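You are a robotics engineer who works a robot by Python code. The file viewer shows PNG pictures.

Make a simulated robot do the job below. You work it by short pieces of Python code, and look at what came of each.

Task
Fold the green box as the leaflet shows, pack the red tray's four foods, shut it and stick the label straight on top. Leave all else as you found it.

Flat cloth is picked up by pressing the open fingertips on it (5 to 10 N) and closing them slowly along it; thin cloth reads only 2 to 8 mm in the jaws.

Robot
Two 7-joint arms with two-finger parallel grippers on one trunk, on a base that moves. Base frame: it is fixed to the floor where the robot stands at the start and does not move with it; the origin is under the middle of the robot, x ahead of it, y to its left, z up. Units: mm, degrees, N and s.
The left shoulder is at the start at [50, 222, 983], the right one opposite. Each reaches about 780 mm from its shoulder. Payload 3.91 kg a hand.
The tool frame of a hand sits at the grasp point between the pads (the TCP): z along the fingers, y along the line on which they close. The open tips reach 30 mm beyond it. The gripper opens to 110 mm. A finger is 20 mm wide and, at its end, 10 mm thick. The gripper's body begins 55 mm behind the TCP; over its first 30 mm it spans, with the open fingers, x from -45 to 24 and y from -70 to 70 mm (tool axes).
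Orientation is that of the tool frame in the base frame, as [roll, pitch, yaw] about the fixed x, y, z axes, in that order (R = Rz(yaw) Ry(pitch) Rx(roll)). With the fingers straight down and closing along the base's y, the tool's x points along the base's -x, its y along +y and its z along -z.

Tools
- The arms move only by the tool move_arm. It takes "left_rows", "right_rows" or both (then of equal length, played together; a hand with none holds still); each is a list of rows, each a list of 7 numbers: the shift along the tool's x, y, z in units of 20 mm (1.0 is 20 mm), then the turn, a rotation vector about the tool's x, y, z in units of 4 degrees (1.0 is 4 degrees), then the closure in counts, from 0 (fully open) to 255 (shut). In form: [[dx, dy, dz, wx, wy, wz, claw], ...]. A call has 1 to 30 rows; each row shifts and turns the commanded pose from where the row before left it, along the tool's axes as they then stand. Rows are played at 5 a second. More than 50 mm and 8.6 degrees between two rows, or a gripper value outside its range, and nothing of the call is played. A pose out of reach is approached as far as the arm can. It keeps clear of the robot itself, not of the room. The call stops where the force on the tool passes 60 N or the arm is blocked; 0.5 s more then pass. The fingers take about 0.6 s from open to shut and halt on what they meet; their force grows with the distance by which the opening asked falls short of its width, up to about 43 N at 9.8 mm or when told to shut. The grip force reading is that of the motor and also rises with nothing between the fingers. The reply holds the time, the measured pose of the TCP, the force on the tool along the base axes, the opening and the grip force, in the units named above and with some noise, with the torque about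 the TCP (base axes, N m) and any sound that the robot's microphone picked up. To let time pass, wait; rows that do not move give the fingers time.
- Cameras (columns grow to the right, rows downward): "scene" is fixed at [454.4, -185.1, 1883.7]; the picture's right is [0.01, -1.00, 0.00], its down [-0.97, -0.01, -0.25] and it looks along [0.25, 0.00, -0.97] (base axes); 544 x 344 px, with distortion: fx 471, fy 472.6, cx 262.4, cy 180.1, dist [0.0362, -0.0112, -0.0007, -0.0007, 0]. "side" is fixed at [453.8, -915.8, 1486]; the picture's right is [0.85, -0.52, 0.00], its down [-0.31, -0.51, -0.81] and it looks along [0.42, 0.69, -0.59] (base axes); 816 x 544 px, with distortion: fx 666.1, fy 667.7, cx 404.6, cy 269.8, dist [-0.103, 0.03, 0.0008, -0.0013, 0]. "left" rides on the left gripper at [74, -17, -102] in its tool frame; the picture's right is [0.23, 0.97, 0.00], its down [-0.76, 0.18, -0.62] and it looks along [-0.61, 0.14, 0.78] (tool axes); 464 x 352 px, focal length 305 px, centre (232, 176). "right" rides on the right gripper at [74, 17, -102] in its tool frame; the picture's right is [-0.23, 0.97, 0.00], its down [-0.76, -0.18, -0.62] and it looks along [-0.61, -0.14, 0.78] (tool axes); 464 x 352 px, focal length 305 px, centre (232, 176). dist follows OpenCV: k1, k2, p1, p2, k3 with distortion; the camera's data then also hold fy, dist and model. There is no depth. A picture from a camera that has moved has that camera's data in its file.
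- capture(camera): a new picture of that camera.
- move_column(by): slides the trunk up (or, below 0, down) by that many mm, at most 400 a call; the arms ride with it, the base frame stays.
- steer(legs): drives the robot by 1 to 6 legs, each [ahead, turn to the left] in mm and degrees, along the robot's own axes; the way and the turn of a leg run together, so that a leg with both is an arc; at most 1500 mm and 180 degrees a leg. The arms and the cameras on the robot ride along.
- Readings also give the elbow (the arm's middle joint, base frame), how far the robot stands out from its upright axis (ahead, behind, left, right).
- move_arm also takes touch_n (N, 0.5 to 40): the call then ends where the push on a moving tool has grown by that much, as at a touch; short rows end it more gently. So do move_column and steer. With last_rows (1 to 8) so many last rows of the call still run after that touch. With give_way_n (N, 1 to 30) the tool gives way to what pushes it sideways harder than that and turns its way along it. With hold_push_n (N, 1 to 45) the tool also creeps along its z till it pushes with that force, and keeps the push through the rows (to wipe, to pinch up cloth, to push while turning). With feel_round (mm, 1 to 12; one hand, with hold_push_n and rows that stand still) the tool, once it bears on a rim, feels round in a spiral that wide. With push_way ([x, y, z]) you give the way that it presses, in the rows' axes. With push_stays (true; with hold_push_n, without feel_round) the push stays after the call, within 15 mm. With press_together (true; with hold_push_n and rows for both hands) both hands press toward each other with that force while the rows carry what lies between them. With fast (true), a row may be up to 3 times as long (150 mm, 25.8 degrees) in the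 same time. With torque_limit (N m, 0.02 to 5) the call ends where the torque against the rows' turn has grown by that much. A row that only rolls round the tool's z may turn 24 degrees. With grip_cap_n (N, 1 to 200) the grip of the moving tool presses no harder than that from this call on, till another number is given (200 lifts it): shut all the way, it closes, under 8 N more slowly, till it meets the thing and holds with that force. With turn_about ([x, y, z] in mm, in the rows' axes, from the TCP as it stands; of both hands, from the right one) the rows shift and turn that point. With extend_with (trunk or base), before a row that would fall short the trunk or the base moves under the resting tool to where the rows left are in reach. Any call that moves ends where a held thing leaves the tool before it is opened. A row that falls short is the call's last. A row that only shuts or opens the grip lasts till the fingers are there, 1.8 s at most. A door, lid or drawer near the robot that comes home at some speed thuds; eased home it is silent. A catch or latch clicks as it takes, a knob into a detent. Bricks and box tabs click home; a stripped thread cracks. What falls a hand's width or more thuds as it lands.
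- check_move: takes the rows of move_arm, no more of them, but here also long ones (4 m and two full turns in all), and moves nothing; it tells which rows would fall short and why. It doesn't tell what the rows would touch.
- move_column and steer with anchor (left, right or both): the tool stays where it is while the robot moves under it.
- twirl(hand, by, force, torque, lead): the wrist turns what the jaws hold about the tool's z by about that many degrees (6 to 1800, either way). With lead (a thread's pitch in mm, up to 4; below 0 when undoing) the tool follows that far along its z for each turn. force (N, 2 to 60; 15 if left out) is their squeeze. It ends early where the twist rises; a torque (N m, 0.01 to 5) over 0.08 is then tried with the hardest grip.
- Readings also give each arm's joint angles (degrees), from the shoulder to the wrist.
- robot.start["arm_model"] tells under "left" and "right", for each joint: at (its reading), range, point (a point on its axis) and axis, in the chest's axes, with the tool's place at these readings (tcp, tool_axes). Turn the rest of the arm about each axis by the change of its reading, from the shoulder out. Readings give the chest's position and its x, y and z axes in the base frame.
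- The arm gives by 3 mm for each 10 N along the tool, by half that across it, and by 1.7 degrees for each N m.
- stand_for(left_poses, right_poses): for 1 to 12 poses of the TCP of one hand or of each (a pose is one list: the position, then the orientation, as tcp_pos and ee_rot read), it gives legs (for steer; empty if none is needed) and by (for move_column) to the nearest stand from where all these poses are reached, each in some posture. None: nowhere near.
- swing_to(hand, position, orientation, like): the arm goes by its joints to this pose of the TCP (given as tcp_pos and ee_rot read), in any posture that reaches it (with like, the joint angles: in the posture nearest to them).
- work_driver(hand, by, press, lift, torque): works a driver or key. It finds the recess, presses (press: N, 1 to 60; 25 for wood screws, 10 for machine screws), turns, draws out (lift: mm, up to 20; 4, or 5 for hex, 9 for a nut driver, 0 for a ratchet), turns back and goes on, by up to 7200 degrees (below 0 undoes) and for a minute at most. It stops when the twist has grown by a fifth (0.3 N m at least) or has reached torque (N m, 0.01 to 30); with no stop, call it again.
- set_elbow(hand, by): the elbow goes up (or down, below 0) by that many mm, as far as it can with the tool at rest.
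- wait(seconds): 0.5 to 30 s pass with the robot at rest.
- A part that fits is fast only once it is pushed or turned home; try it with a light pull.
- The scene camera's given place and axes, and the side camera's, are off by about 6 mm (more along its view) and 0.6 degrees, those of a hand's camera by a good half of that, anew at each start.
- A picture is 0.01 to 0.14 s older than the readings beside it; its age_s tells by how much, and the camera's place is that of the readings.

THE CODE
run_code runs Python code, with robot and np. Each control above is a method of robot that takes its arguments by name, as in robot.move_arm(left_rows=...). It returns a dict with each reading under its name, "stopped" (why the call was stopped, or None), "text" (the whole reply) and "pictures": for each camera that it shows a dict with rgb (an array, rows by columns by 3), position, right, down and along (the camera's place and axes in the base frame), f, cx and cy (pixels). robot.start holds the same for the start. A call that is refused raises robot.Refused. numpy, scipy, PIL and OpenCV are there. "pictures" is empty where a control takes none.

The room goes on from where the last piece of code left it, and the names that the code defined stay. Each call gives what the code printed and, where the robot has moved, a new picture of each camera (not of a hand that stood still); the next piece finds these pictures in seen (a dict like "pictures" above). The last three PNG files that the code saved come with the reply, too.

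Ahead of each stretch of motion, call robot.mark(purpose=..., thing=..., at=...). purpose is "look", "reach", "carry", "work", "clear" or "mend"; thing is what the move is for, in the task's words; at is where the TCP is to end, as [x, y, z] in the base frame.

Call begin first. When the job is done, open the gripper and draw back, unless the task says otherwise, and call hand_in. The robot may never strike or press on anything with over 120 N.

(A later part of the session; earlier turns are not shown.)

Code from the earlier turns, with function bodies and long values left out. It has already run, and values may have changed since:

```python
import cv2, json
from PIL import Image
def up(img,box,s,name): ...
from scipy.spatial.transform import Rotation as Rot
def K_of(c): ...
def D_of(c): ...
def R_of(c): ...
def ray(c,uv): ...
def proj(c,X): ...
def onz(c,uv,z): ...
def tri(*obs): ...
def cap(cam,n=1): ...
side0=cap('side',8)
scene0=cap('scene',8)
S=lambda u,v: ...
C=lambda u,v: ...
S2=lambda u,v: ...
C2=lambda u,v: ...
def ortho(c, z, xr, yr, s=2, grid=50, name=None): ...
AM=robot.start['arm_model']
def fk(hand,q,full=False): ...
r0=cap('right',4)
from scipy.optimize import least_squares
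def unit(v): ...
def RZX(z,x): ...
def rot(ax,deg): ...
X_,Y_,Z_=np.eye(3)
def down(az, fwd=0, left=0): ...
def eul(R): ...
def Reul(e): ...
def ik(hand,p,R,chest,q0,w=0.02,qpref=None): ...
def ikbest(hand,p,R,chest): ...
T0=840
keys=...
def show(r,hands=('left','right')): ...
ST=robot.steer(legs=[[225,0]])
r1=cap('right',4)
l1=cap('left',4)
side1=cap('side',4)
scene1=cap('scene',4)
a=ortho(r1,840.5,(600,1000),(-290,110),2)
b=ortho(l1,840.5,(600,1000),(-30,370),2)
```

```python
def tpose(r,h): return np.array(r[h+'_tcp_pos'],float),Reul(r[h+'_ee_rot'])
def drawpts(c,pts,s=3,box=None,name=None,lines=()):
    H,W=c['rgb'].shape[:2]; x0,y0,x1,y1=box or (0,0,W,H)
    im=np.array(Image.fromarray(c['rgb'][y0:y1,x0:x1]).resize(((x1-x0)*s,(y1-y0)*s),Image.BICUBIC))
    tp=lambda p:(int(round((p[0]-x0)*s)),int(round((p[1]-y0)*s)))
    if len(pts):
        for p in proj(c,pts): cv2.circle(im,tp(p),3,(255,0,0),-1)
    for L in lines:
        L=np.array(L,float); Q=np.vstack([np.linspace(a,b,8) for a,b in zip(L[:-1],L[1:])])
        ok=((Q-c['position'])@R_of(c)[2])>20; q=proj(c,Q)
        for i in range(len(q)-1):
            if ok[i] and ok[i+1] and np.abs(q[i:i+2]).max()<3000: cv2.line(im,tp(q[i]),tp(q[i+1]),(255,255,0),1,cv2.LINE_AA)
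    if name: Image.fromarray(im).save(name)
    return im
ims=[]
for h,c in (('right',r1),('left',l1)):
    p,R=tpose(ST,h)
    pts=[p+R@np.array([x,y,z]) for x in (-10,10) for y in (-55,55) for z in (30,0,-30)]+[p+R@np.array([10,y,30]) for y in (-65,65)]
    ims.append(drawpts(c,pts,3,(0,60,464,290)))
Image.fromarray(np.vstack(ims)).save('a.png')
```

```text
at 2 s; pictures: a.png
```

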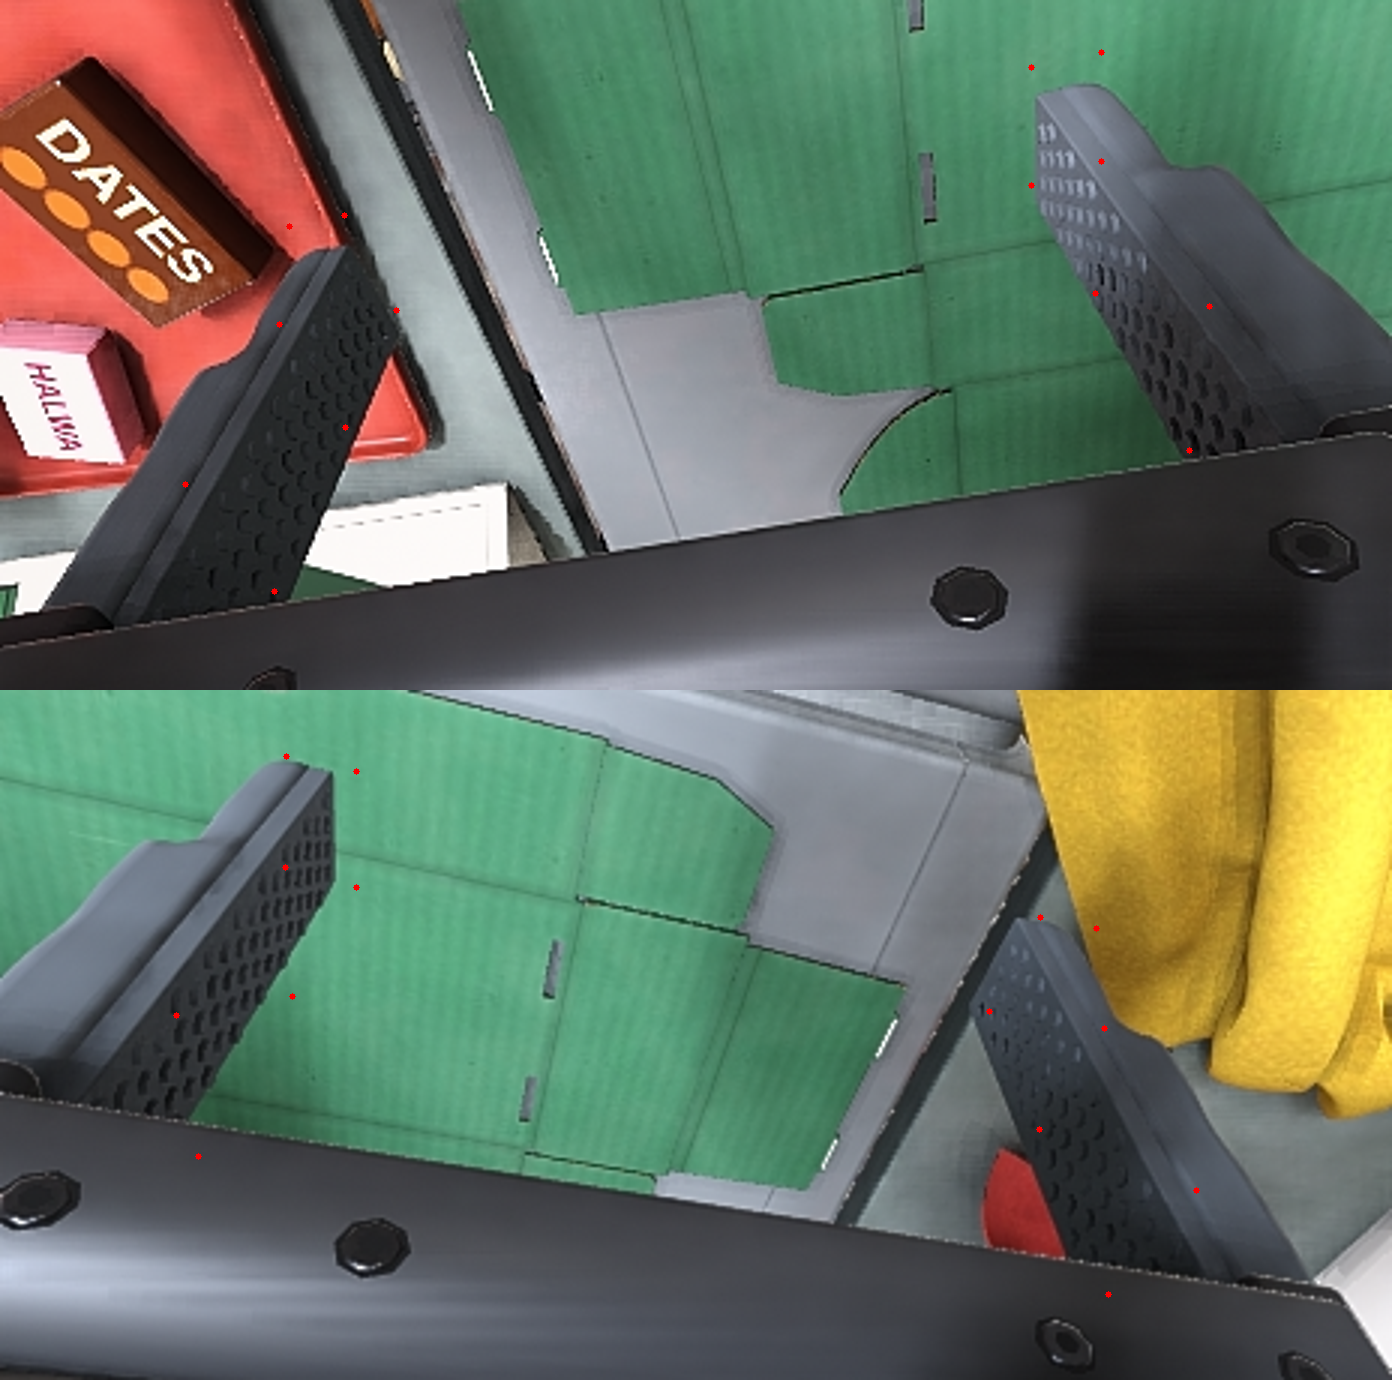

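```python
def o2px(c,x,y,z=840.5): return proj(c,[x,y,z])[0]
names=['LtipB','LtipF','slotLB','slotLF','baseFL','baseBL','notch','RtipB','RtipF','slotRB','slotRF','baseFR','baseBR','lidR']
sd=[(202,715),(193,971),(484,775),(479,924),(470,991),(480,710),(692,1107),(1206,742),(1199,998),(916,787),(911,935),(922,1001),(929,721),(915,590)]
sc=[(200,316),(193,574),(484,378),(480,525),(468,593),(477,315),(692,712),(1203,348),(1197,603),(917,391),(914,538),(924,604),(930,327),(914,194)]
lf=[(166,319),(161,577),(455,377),(451,527),(438,596),(446,311),(667,712)]
rt=[(1444,333),(1442,596),(1149,385),(1148,537),(1160,606),(1162,317),(1143,182)]
OBS=[]
for n,(u,v) in zip(names,sd): OBS.append(('side',side0,n,o2px(side0,1200-v/2,400-u/2),.5))
for n,(u,v) in zip(names,sc): OBS.append(('scene',scene0,n,o2px(scene0,1000-v/2,400-u/2),.4))
for n,(u,v) in zip(names[:7],lf): OBS.append(('left',l1,n,o2px(l1,1000-v/2,370-u/2),.7))
for n,(u,v) in zip(names[7:],rt): OBS.append(('right',r1,n,o2px(r1,1000-v/2,110-(u-800)/2),.7))
# start picture of the right hand
OBS.append(('right',r0,'RtipF',np.array([648/3,653/3]),1.)); OBS.append(('right',r0,'slotRF',np.array([958/3,648/3]),1.)); OBS.append(('right',r0,'baseFR',np.array([945/3,595/3]),1.))
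pr,Rr=tpose(ST,'right'); pl,Rl=tpose(ST,'left')
W2=9.6
for (x,y),(u,v) in zip([(W2,55),(-W2,55),(W2,-55),(-W2,-55)],[(1037,97),(1037,207),(347,247),(398,332)]): OBS.append(('right',r1,pr+Rr@[x,y,30],np.array([u/3,60+v/3]),1.))
for (x,y),(u,v) in zip([(W2,-55),(-W2,-55),(W2,55),(-W2,55)],[(333,82),(335,192),(1017,228),(968,320)]): OBS.append(('left',l1,pl+Rl@[x,y,30],np.array([u/3,60+v/3]),1.))
for X,(u,v) in [(pr+Rr@[0,-64,29],(1233,1120)),(pr+Rr@[0,55,30],(1080,930)),(pl+Rl@[0,-64,29],(550,760)),(pl+Rl@[0,55,30],(460,632))]: OBS.append(('side',side1,X,np.array([30+u/5,v/5]),1.))
OBS.append(('scene',scene1,pl+Rl@[0,-64,29],np.array([502/5,80+710/5]),1.))
CN=['scene','side','left','right']
def corr(c,d):
    R=R_of(c); c2=dict(c); R2=Rot.from_rotvec(np.radians(d[3:])).as_matrix()@R
    c2['position']=np.array(c['position'])+R.T@d[:3]; c2['right'],c2['down'],c2['along']=R2; return c2
def fitcams(OBS,extra=None):
    x0=np.r_[np.zeros(24),845,np.ravel([onz(scene0,o2px(scene0,1000-v/2,400-u/2),840.5)[:2] for u,v in sc])]
    def f(x):
        res=[]
        for cn,c,n,uv,sg in OBS:
            X=np.r_[x[25+2*names.index(n):27+2*names.index(n)],x[24]] if isinstance(n,str) else n
            res+=list((proj(corr(c,x[6*CN.index(cn):6*CN.index(cn)+6]),X)[0]-uv)/sg)
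        for i in range(4):
            k=1 if i<2 else .6; res+=list(x[6*i:6*i+6]/(k*np.array([4,4,7,.4,.4,.4])))
        if extra: res+=list(extra(x))
        return np.array(res)
    return least_squares(f,x0)
s=fitcams(OBS); x=s.x
CAL={n:x[6*i:6*i+6] for i,n in enumerate(CN)}
for n in CN: print(n,CAL[n].round(2))
print('z',x[24],'sd',np.sqrt(np.linalg.inv(s.jac.T@s.jac)[24,24]),'rms',np.sqrt(np.mean(s.fun**2)))
FP={n:x[25+2*i:27+2*i] for i,n in enumerate(names)}
for n in names: print(n,FP[n].round(1))
print(np.round(s.fun[-24-26-6:],1))
```

```text
scene [ 0.13  1.96 -2.03 -0.   -0.39  0.44]
side [ 0.26 -1.5  -0.97  0.01  0.23  0.16]
left [ 3.17 -0.06 -0.5   0.12 -0.16 -0.  ]
right [-0.56 -4.57  0.46  0.11  0.06 -0.4 ]
z 849.3594480601812 sd 0.9786320825961479 rms 0.5373653527542813
LtipB [832.6 287.9]
LtipF [705.6 290.5]
slotLB [803.4 147.4]
slotLF [730.1 149.2]
baseFL [696.7 155. ]
baseBL [835.3 151.2]
notch [639.6  43.9]
RtipB [ 821.8 -208.5]
RtipF [ 695.3 -206.2]
slotRB [798.6 -66.3]
slotRF [725.3 -65.3]
baseFR [692.3 -70.5]
baseBR [831.  -72.7]
lidR [896.4 -64.3]
[-0.   0.5  0.6  0.2 -0.5  1.5 -0.6 -0.5 -0.3 -0.1  0.4 -0.8  0.2  0.9
  0.1  0.1 -0.1  0.6 -0.2 -0.2  0.3 -0.7  0.  -0.9 -0.8  0.1 -0.3 -0.7
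  1.9 -0.7 -0.8  1.2  0.   0.5 -0.3 -0.  -1.   1.1  0.1 -0.4 -0.1  0.
  0.6  0.4  1.3 -0.  -0.1  0.5 -0.6 -0.  -0.2 -1.9  0.1  0.5  0.3 -1.7]
at 2 s; pictures: none, as the robot has not moved
```

```python
def cc(cam,c): return corr(c,CAL[cam])
def look(cam,n=3): return cc(cam,cap(cam,n))
BOX={'o':np.array([763.8,40.75,849.4]),'a':-1.2}
def BR(): return rot(Z_,BOX['a'])
def B2W(p): return np.array(p,float)@BR().T+BOX['o']
def W2B(p): return (np.array(p,float)-BOX['o'])@BR()
def inbox(c):
    c2=dict(c); c2['position']=W2B(c['position'])
    for k in ('right','down','along'): c2[k]=np.array(c[k])@BR()
    return c2
ortho(inbox(cc('side',side0)),0,(-150,350),(-270,270),3,grid=20,name='o1.png')
a=ortho(inbox(cc('right',r1)),0,(-150,230),(-270,-30),3,grid=20); b=ortho(inbox(cc('left',l1)),0,(-150,230),(-20,270),3,grid=20)
Image.fromarray(np.hstack([b,a])).save('o2.png')
```

```text
at 2 s; pictures: o1.png, o2.png
```

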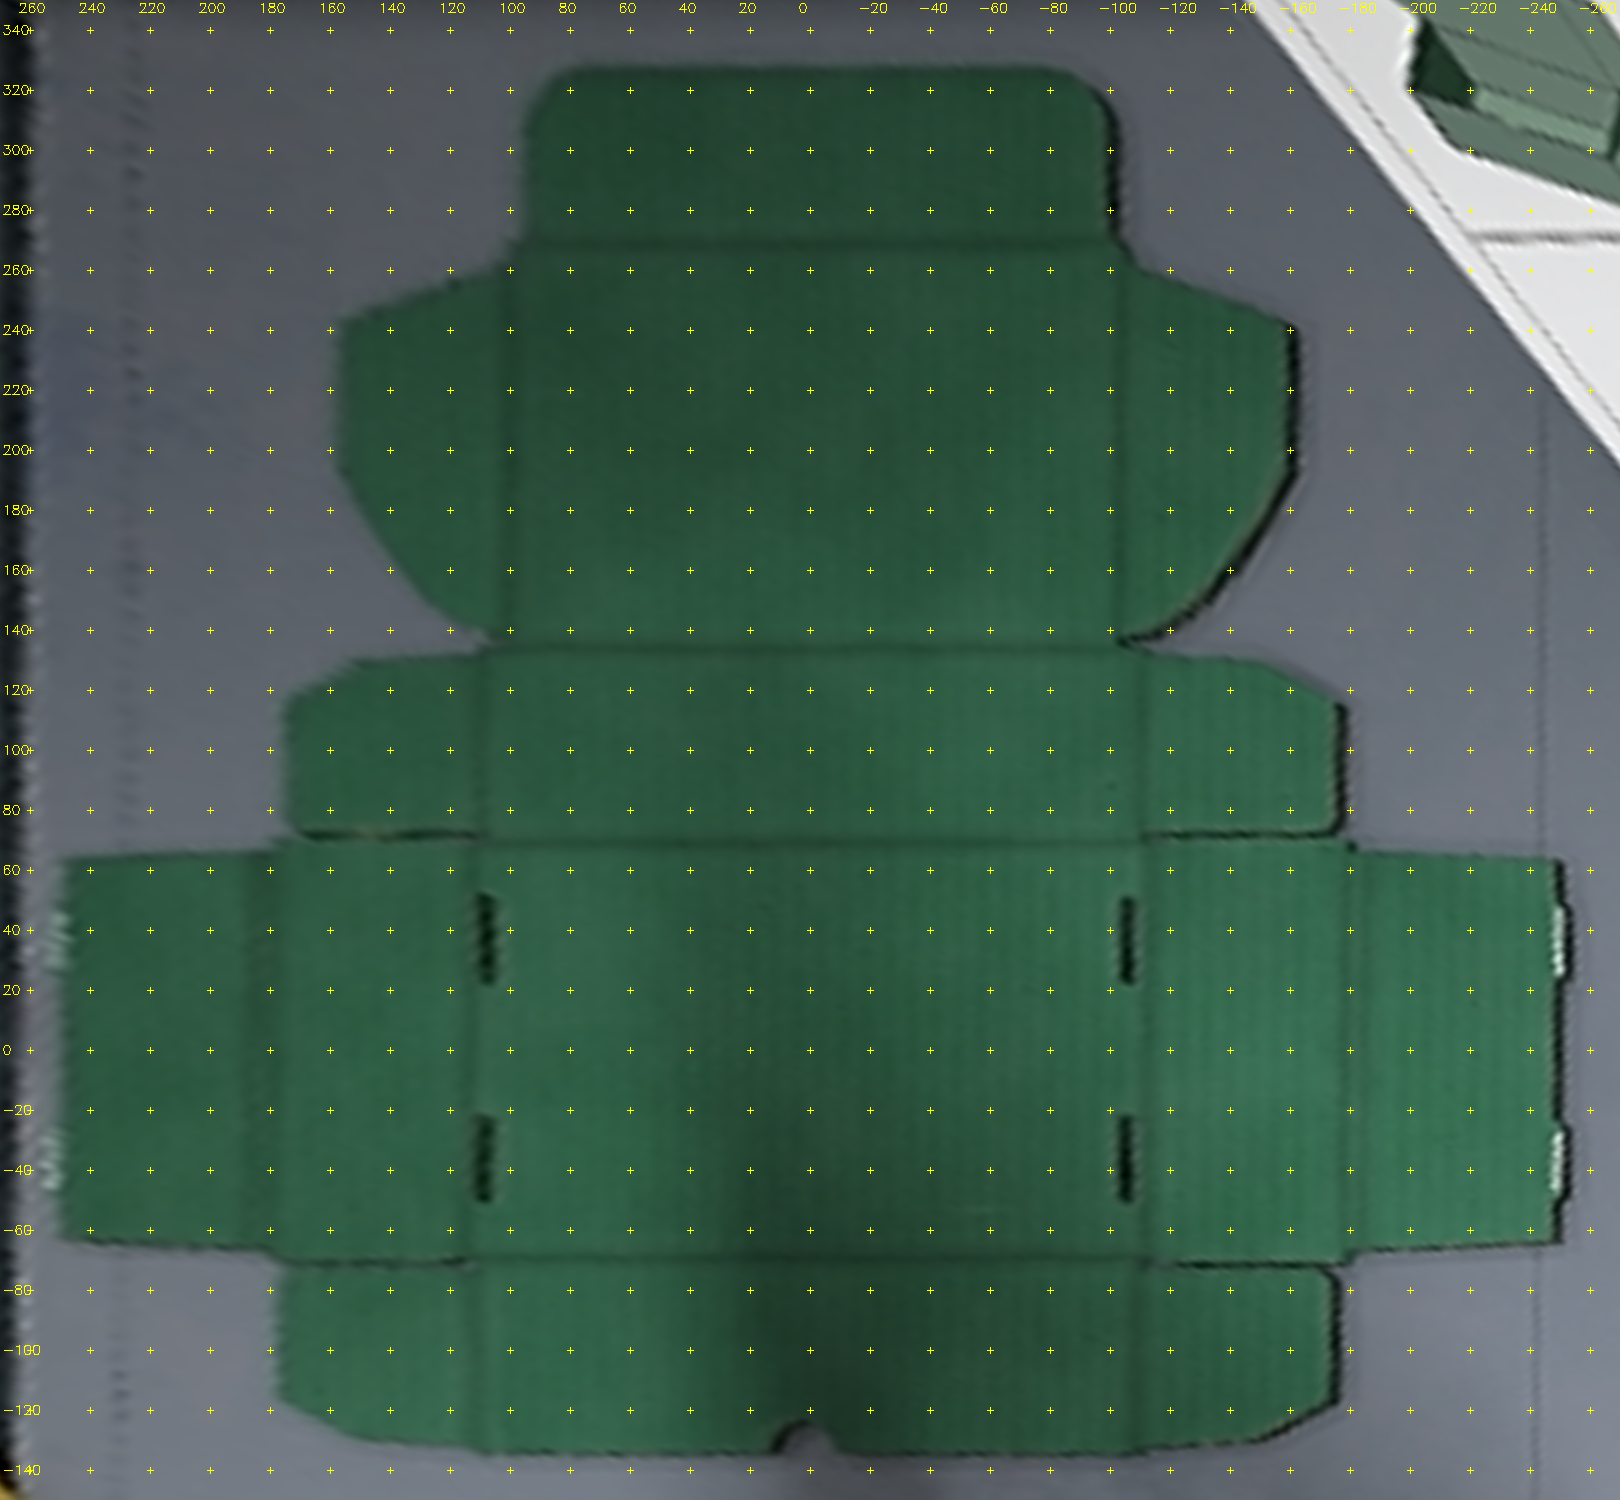

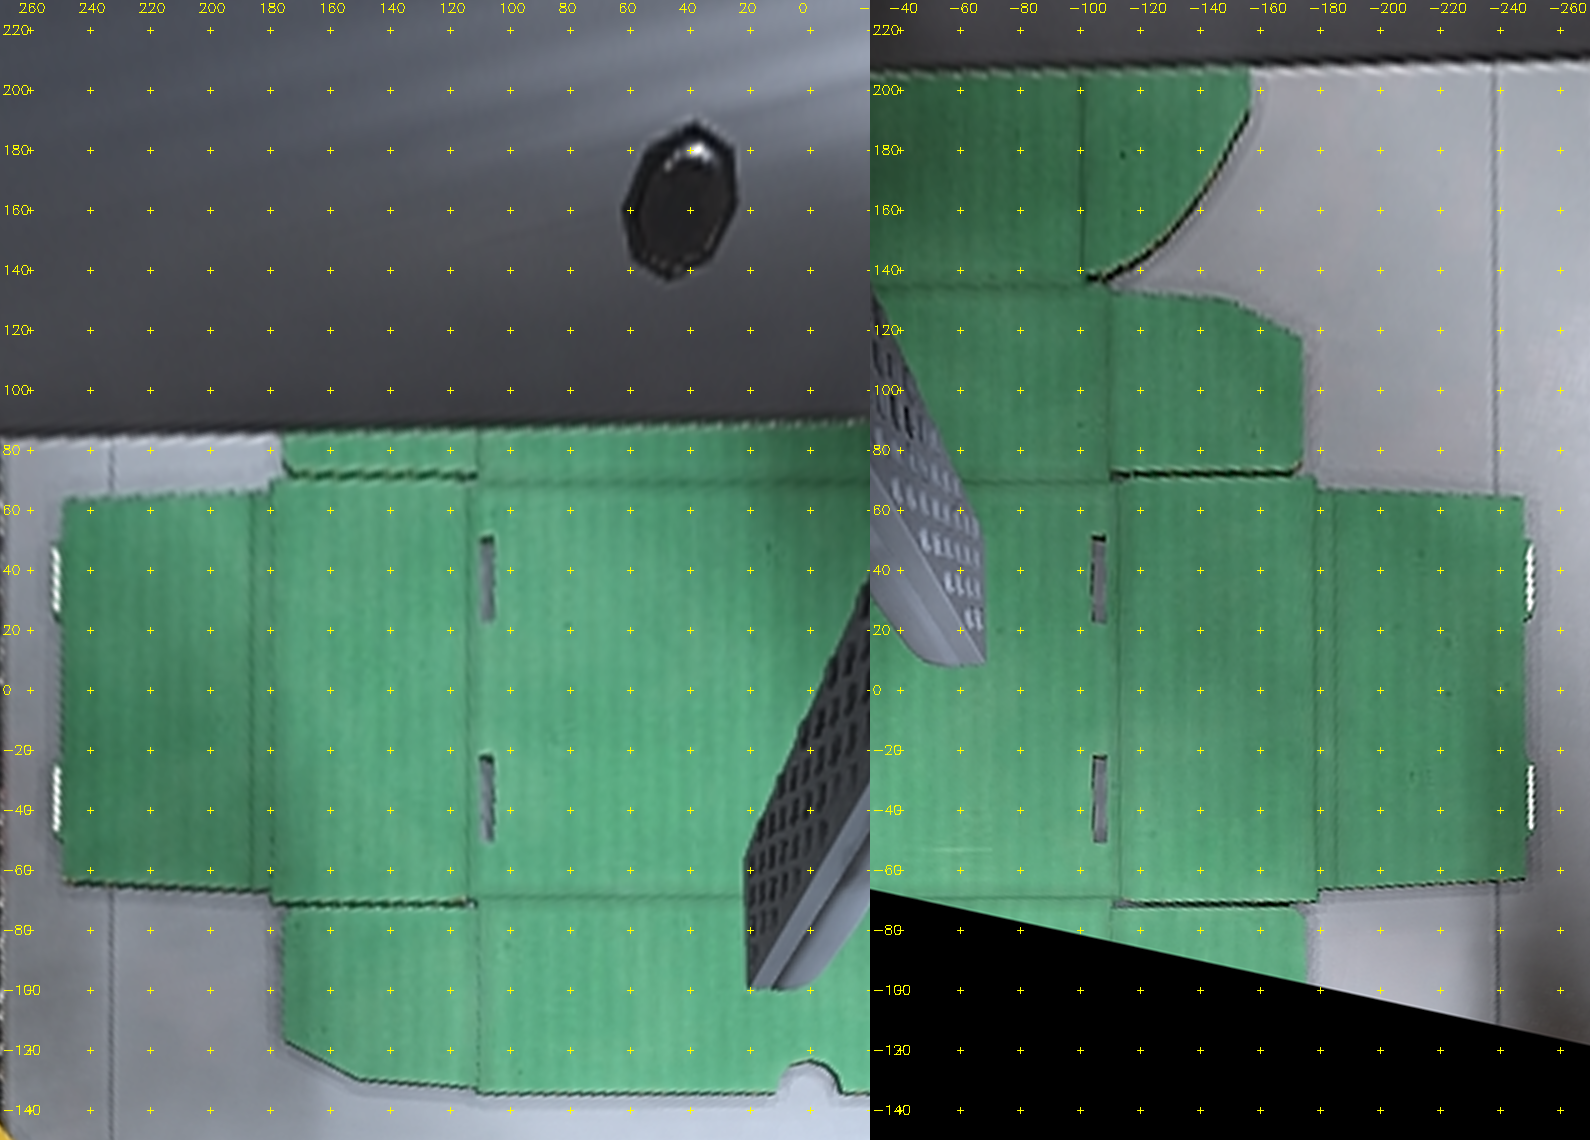

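```python
from scipy.interpolate import CubicSpline, PchipInterpolator
from scipy.spatial.transform import RotationSpline
HS=('left','right')
CMD={h:(*tpose(ST,h),110.) for h in HS}
def claw(w): return float(np.clip(255*(1-w/110),0,255))
def mkrows(h,poses,start=None):
    p0,R0,_=start or CMD[h]; rows=[]
    for p,R,w in poses:
        rows.append([*(R0.T@(p-p0)/20),*(np.degrees(Rot.from_matrix(R0.T@R).as_rotvec())/4),claw(w)]); p0,R0=p,R
    return [[float(a) for a in r] for r in rows]
def ang(Ra,Rb): return np.degrees(np.linalg.norm(Rot.from_matrix(Ra.T@Rb).as_rotvec()))
def curve(keys,ts=None):
    # smooth curve through key poses (p,R,w); returns f(s), s in 0..1
    if ts is None:
        d=[max(np.linalg.norm(b[0]-a[0])/45,ang(a[1],b[1])/8,abs(a[2]-b[2])/60,1e-3) for a,b in zip(keys[:-1],keys[1:])]
        ts=np.r_[0,np.cumsum(d)]
    ts=np.array(ts,float)/ts[-1]
    fp=PchipInterpolator(ts,np.array([np.r_[k[0],k[2]] for k in keys]))
    q=Rot.from_matrix(np.array([k[1] for k in keys])).as_quat()
    for i in range(1,len(q)):
        if q[i]@q[i-1]<0: q[i]*=-1
    fq=PchipInterpolator(ts,q)
    def f(s):
        a=fp(s); return a[:3],Rot.from_quat(fq(s)).as_matrix(),float(a[3])
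    return f
def ease(t,a=.18):
    v=1/(1-a)
    return v*t*t/(2*a) if t<a else (1-v*(1-t)**2/(2*a) if t>1-a else v*(t-a/2))
def sample(fs,mm=45,dg=8.2,nmin=2,a=.18):
    for n in range(nmin,200):
        out={}; ok=True
        for h,f in fs.items():
            ps=[f(ease(i/n,a) if a else i/n) for i in range(n+1)]
            if any(np.linalg.norm(b[0]-c[0])>mm or ang(b[1],c[1])>dg for b,c in zip(ps[:-1],ps[1:])): ok=False;break
            out[h]=ps[1:]
        if ok: return out
def plan(mm=45,dg=8.2,nmin=2,a=.18,**keys):
    return sample({h:curve([CMD[h]]+[(np.array(p,float),R,float(w)) for p,R,w in k]) for h,k in keys.items()},mm,dg,nmin,a)
def chk(pl):
    n=len(next(iter(pl.values()))); idx=list(range(n)) if n<=30 else sorted(set(np.linspace(0,n-1,30).round().astype(int)))
    r=robot.check_move(**{h+'_rows':mkrows(h,[ps[i] for i in idx]) for h,ps in pl.items()}); print(n,'rows:',r['text'])
def joints(pl,every=4):
    for h,ps in pl.items():
        q=np.array(ST[h+'_joint angles'],float)
        for i,(p,R,w) in enumerate(ps):
            q,e=ik(h,p,R,ST['chest position'],q)
            if i%every==0 or i==len(ps)-1 or e>1: print(h,i,p.round(),round(e,1),q.round())
def go(pl,quiet=False,**kw):
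    global ST
    n=len(next(iter(pl.values())))
    k=int(np.ceil(n/30)); cuts=np.linspace(0,n,k+1).round().astype(int)
    for a,b in zip(cuts[:-1],cuts[1:]):
        ST=robot.move_arm(**{h+'_rows':mkrows(h,ps[a:b]) for h,ps in pl.items()},**kw)
        for h,ps in pl.items():
            CMD[h]=ps[b-1]
            p,R=tpose(ST,h)
            if ST['stopped'] or any(x in kw for x in ('hold_push_n','give_way_n')): CMD[h]=(p,R,ps[b-1][2])
            elif not quiet: print('  err',h,(p-CMD[h][0]).round(1),round(ang(R,CMD[h][1]),1))
        if ST['stopped']: break
    if not quiet: show(ST,tuple(pl))
    return ST
def tip(pt,R,loc,w): return (np.array(pt,float)-R@np.array(loc,float),R,w)
# hand shape as boxes in the tool frame
def handboxes(h,w):
    g=w/2; cy=17 if h=='right' else -17; B=[]
    for s in (1,-1):
        B+=[('tip',(-10,10),sorted((s*g,s*(g+10))),(2,30)),('fing',(-10,10),sorted((s*g,s*(g+17))),(-55,2))]
    B+=[('body',(-45,24),(-max(56,g+15),max(56,g+15)),(-85,-55)),('hous',(-36,26),(-54,54),(-112,-85)),('rear',(-56,-30),(-22,22),(-120,-80)),
        ('cam',(58,104),(cy-20,cy+24),(-135,-92)),('stalk',(30,70),(cy-14,cy+8),(-150,-112)),('wrist',(-42,42),(-42,42),(-230,-112))]
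    return B
def handpts(h,pose,step=8,skip=()):
    p,R,w=pose; out={}
    for n,xs,ys,zs in handboxes(h,w):
        if n in skip: continue
        G=np.stack(np.meshgrid(*[np.linspace(a,b,max(2,int(np.ceil((b-a)/step))+1)) for a,b in (xs,ys,zs)]),-1).reshape(-1,3)
        out[n]=np.vstack([out[n],G@R.T+p]) if n in out else G@R.T+p
    return out
from scipy.spatial import cKDTree
def handgap(a,b):
    A=np.vstack(list(handpts('left',a,10).values())); B=np.vstack(list(handpts('right',b,10).values()))
    return cKDTree(A).query(B)[0].min()
def handlines(h,pose):
    p,R,w=pose; L=[]
    for n,xs,ys,zs in handboxes(h,w):
        for z in zs: L.append([p+R@[x,y,z] for x,y in [(xs[0],ys[0]),(xs[1],ys[0]),(xs[1],ys[1]),(xs[0],ys[1]),(xs[0],ys[0])]])
        for x in xs:
            for y in ys: L.append([p+R@[x,y,z] for z in zs])
    return L
drawpts(cc('side',side1),[],5,(30,0,330,250),'a.png',handlines('left',CMD['left'])+handlines('right',CMD['right']))
ortho(cc('scene',scene0),848,(500,760),(-300,360),2,grid=20,name='o1.png')
Rh=BR()@down(-90,0,-35)
Lh=tip(B2W([45,80,8]),Rh,[-10,0,30],110)
Rw=down(0,20)
pl=plan(left=[([690,175,1000],down(-135,0,-15),110),(Lh[0]+[0,0,25],Rh,110),Lh],
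        right=[([620,-130,1010],down(120,0),80),([540,-90,960],down(60,10),40),tip([495,-10,900],Rw,[10,0,30],0)])
chk(pl); joints(pl); print([round(handgap(a,b)) for a,b in zip(pl['left'],pl['right'])])
```

```text
29 rows: every row is in reach
left 0 [ 589.  172. 1053.] 0.0 [ 123.   41.  -82.   99.  -58.  114. -113.]
left 4 [ 608.  174. 1045.] 0.0 [ 122.   42.  -83.   96.  -60.  111. -107.]
left 8 [ 644.  175. 1027.] 0.0 [119.  42. -86.  91. -61. 105. -97.]
left 12 [ 681.  175. 1005.] 0.0 [116.  42. -88.  85. -62.  99. -89.]
left 16 [728. 167. 983.] 0.0 [111.  38. -90.  75. -61.  94. -80.]
left 20 [782. 144. 957.] 0.0 [105.  30. -90.  58. -56.  89. -70.]
left 24 [810. 129. 919.] 0.0 [100.  26. -90.  50. -54.  84. -66.]
left 28 [811. 129. 888.] 0.0 [ 97.  27. -91.  52. -55.  81. -67.]
right 0 [ 695. -130. 1046.] 0.0 [ 117.   24.  -83.   71.  -71.  114. -127.]
right 4 [ 673. -130. 1036.] 0.0 [ 118.   28.  -85.   79.  -68.  112. -104.]
right 8 [ 634. -130. 1018.] 0.0 [120.  33. -88.  92. -63. 107. -66.]
right 12 [ 594. -124.  995.] 0.0 [124.  37. -91. 106. -60. 100. -31.]
right 16 [ 553. -100.  968.] 0.0 [129.  36. -95. 119. -62.  89.  12.]
right 20 [518. -70. 947.] 0.0 [135.  30. -98. 128. -63.  80.  51.]
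right 24 [487. -29. 930.] 0.0 [ 142.   19. -100.  131.  -63.   71.   92.]
right 28 [475. -10. 925.] 0.0 [ 146.   13. -100.  131.  -63.   67.  109.]
[167, 167, 168, 171, 162, 154, 149, 146, 138, 130, 124, 120, 119, 121, 126, 135, 147, 157, 171, 189, 207, 222, 230, 238, 247, 254, 262, 267, 268]
at 2 s; pictures: scene, side, a.png, o1.png
```

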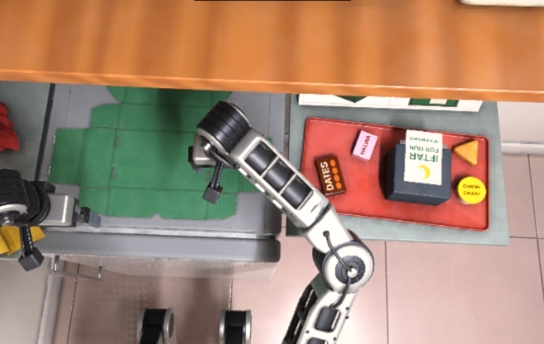

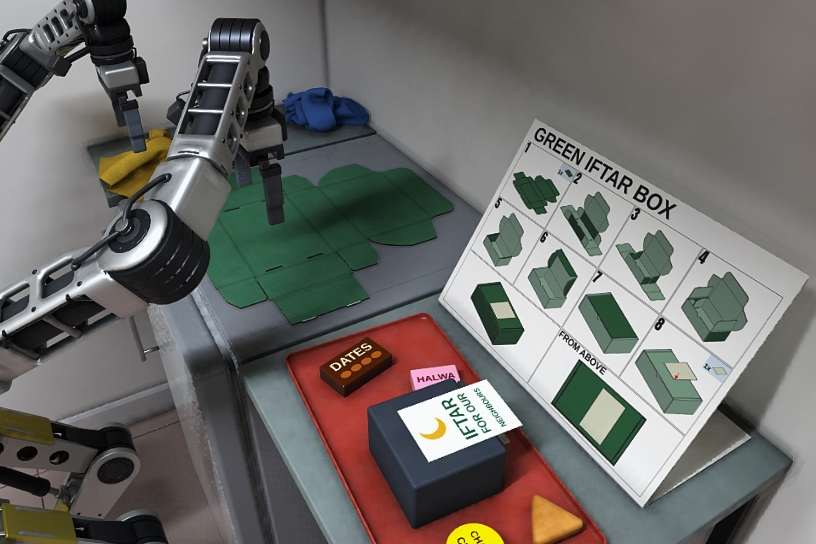

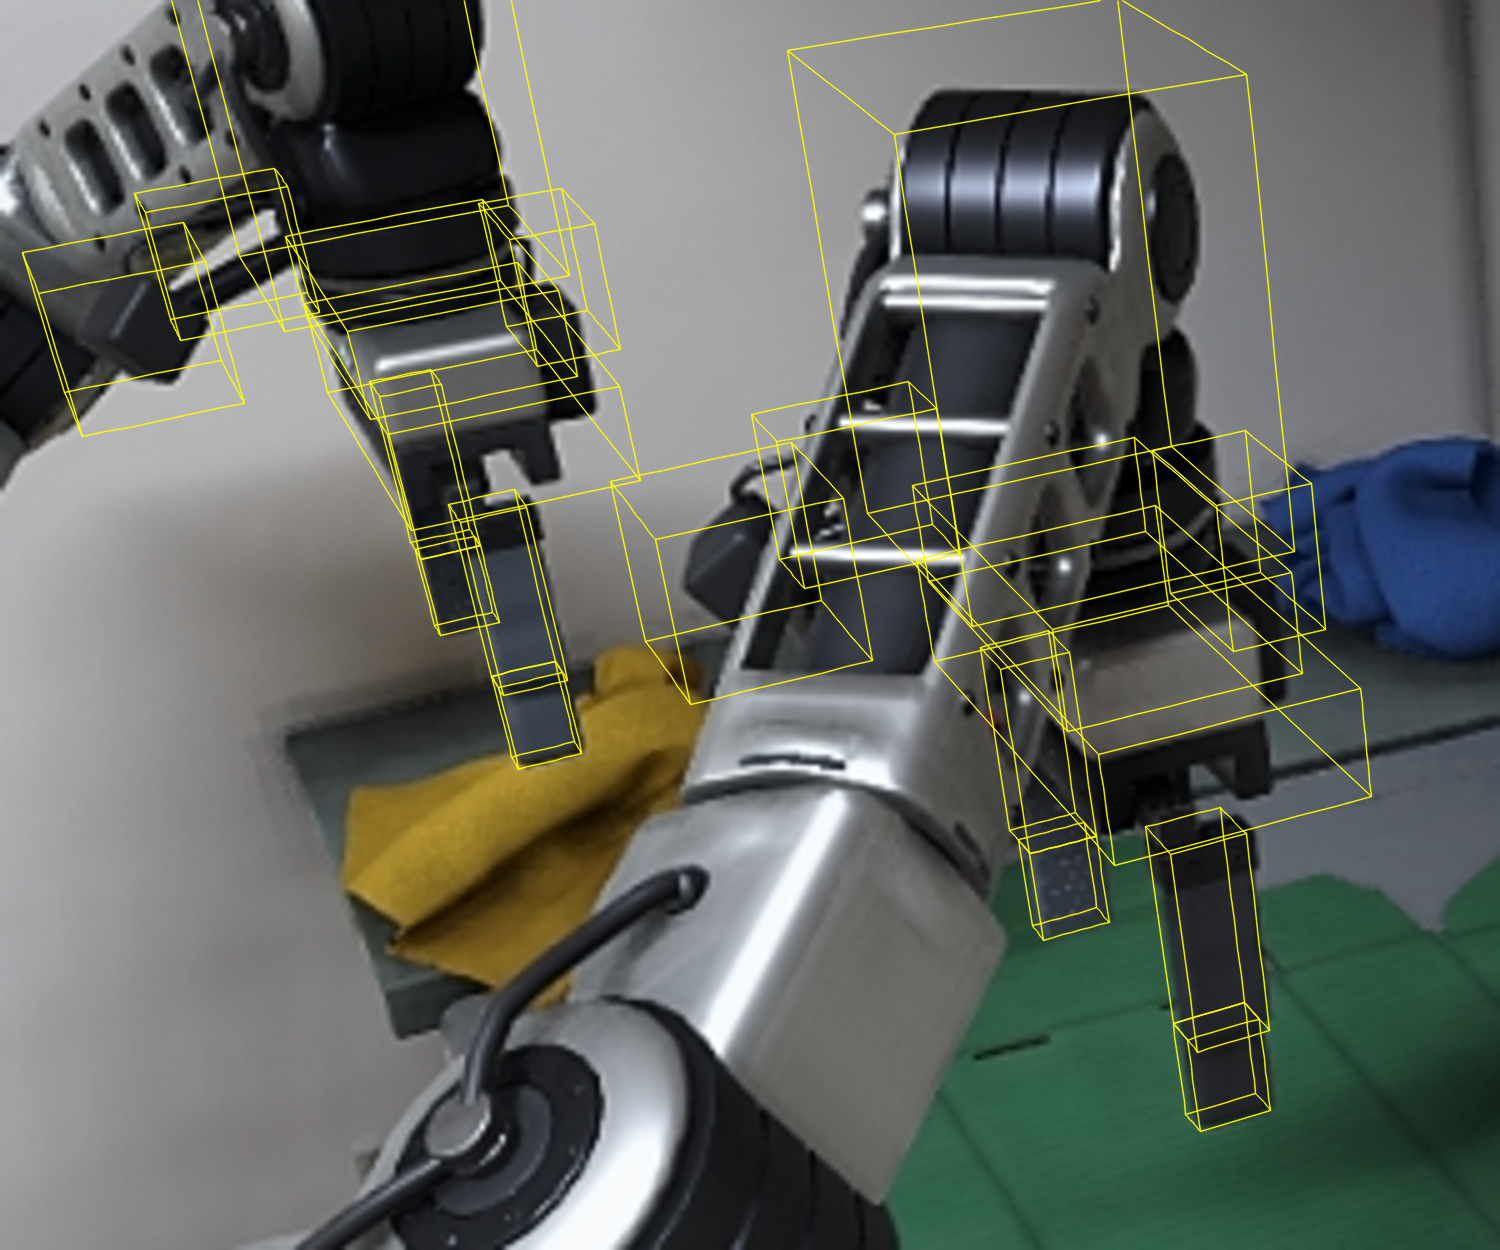

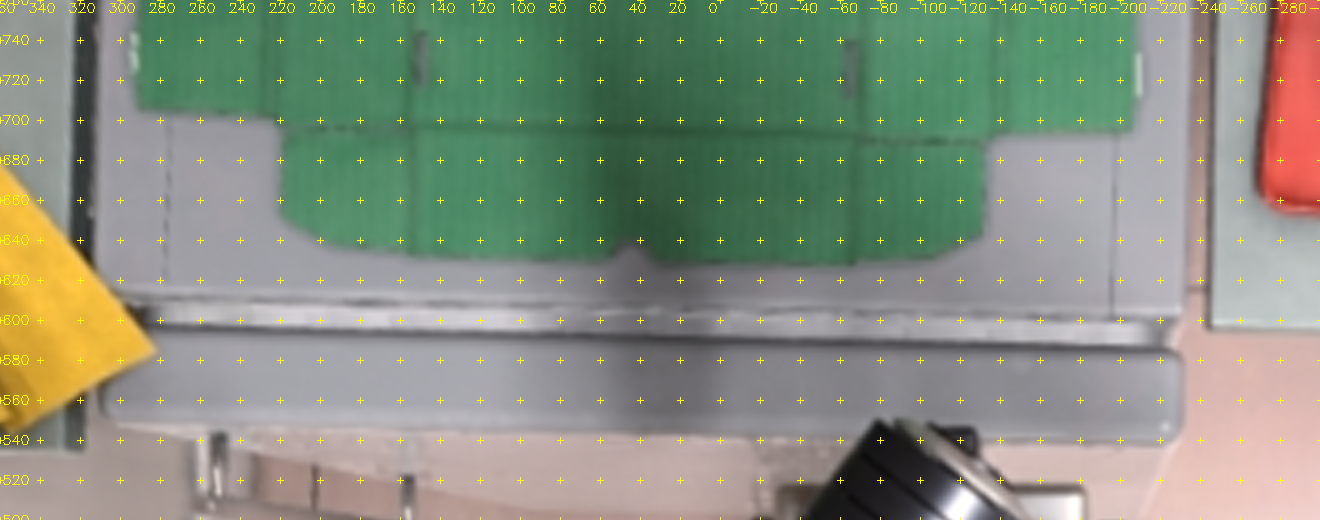

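```python
def handboxes(h,w):
    g=w/2; cy=19 if h=='right' else -19; B=[]
    for s in (1,-1):
        B+=[('tip',(-10,10),sorted((s*g,s*(g+10))),(2,30)),('fing',(-10.5,10.5),sorted((s*g,s*(g+17))),(-55,2))]
    B+=[('rack',(-22,22),(-max(46,g+15),max(46,g+15)),(-68,-53)),('body',(-36,24),(-46,46),(-112,-55)),('rear',(-48,-30),(-22,22),(-112,-72)),
        ('cam',(63,100),(cy-17,cy+17),(-130,-94)),('stalk',(30,70),(cy-14,cy+6),(-135,-108)),('wrist',(-40,40),(-40,40),(-228,-112))]
    return B
Rw=BR()@down(0,20)
pl=plan(left=[([690,175,1000],down(-135,0,-15),110),(Lh[0]+[0,0,25],Rh,110),Lh],
        right=[([610,-130,1005],down(120,0),80),([520,-80,950],down(60,10),40),([484,-20,900],down(20,17),10),tip([502,-2,831],Rw,[10,0,30],0)])
chk(pl)
robot.mark(purpose='reach',thing='green box blank',at=list(Lh[0].round()))
go(pl)
r=go(plan(left=[(Lh[0]-[0,0,14],Rh,110)],mm=4,a=0),touch_n=3)
p,R=tpose(ST,'left'); print('tip',p+R@[-10,60,30],p+R@[-10,-60,30])
```

```text
29 rows: every row is in reach
  err left [ 0.5 -1.6 -0.2] 0.2
  err right [ 0.5  0.7 -0.4] 0.3
t 8.6 stopped: None
  left [811.2 127.2 887.5] [-179.9  -35.2  -91.3] F [ 0.2  0.7 -0.1] M [0.   0.02 0.  ] w 110.0 g 0.0 q [ 99.  27. -97.  52. -49.  79. -69.]
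  right [482.8  -0.9 855.4] [-179.8  -19.8   -1.2] F [-0.7  0.4 -0.7] M [ 0.05  0.03 -0.02] w 0.0 g 33.1 q [ 153.   -1. -116.  133.  -67.   45.  115.]
  chest [223.6, 0.4, 982.7] ["left joints allow a turn about the tool's z of: [100.0, -260.0]", "right joints allow a turn about the tool's z of: [70.0, -290.0]"]
t 9.8 stopped: stopped in row 3 (left hand): the force on the tool changed by as much as was asked; the commanded pose now lies on the row's line, as far along as the tool got
  left [810.5 128.2 884.1] [-179.9  -35.2  -91.2] F [-0.7  0.5 -0.1] M [-0.01  0.03 -0.01] w 110.0 g 0.0 q [ 99.  27. -97.  52. -49.  79. -69.]
  chest [223.6, 0.4, 982.7] ["left joints allow a turn about the tool's z of: [100.0, -260.0]", "stopped in row 3 (left hand): the force on the tool changed by as much as was asked; the commanded pose now lies on the row's line, as far along as the tool got"]
tip [750.3733084  120.27560249 853.73579606] [870.34933601 117.88321709 853.9069384 ]
at 10 s; pictures: scene, right, left, side
```

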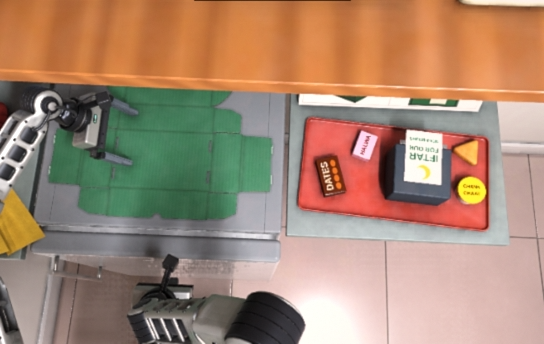

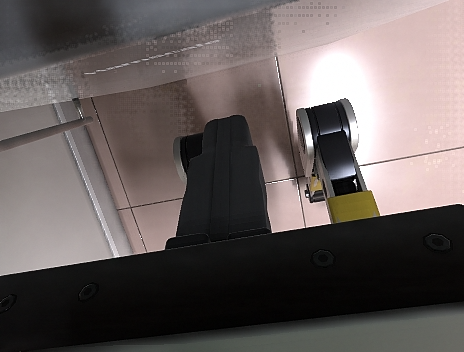

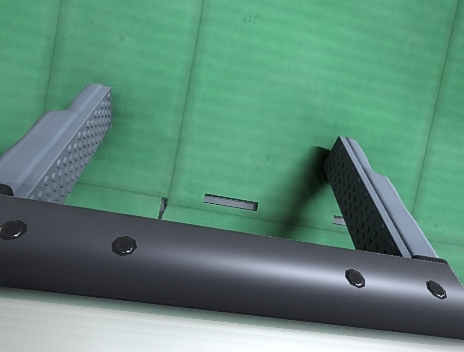

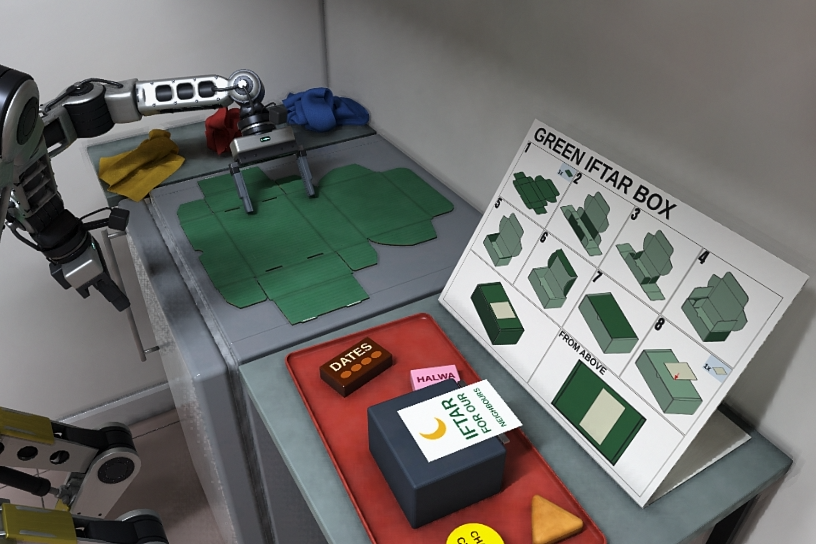

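```python
def tdir(h,d): return [float(a) for a in CMD[h][1].T@unit(d)]
robot.mark(purpose='work',thing='green box blank',at=[810,128,882])
r=go({'left':[CMD['left']]*3},hold_push_n=10,push_way=tdir('left',-Z_),push_stays=True)
p,R=tpose(ST,'left'); print('tip',p+R@[-10,60,30],p+R@[-10,-60,30])
```

```text
t 10.6 stopped: None
  left [810.5 128.4 883.8] [-179.8  -35.4  -91.2] F [ 0.5  0.1 10.1] M [-0.09  0.2  -0.06] w 109.9 g 0.0 q [ 99.  27. -97.  52. -49.  79. -69.]
  chest [223.1, 0.3, 982.8] ["left joints allow a turn about the tool's z of: [100.0, -260.0]"]
tip [750.42244342 120.30801925 853.38278377] [870.40047616 118.0375392  853.72422301]
at 11 s; pictures: scene, side
```

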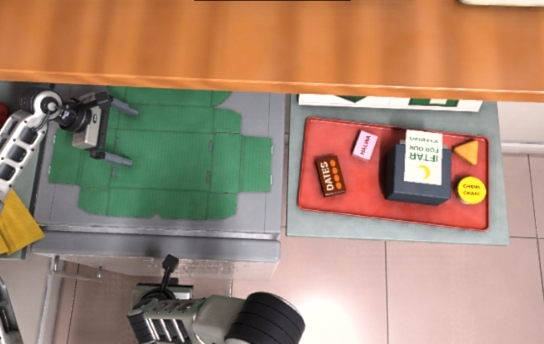

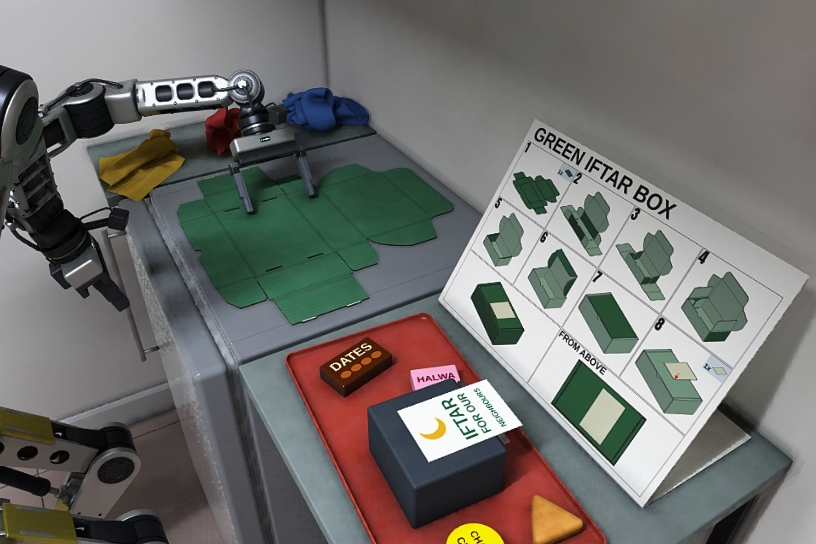

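```python
l2=cap('left',4); side2=cap('side',4); scene2=cap('scene',4); r2=cap('right',3); ST2=ST
BOX['o'][2]=853.3
ortho(inbox(cc('left',l2)),0,(-110,170),(-10,150),6,grid=20,name='o1.png')
drawpts(cc('side',side2),[],6,(190,100,360,250),'a.png',handlines('left',(*tpose(ST,'left'),110))[:24])
drawpts(cc('scene',scene2),[],8,(50,80,190,200),'b.png',handlines('left',(*tpose(ST,'left'),110))[:24]);
```

```text
at 11 s; pictures: o1.png, a.png, b.png
```

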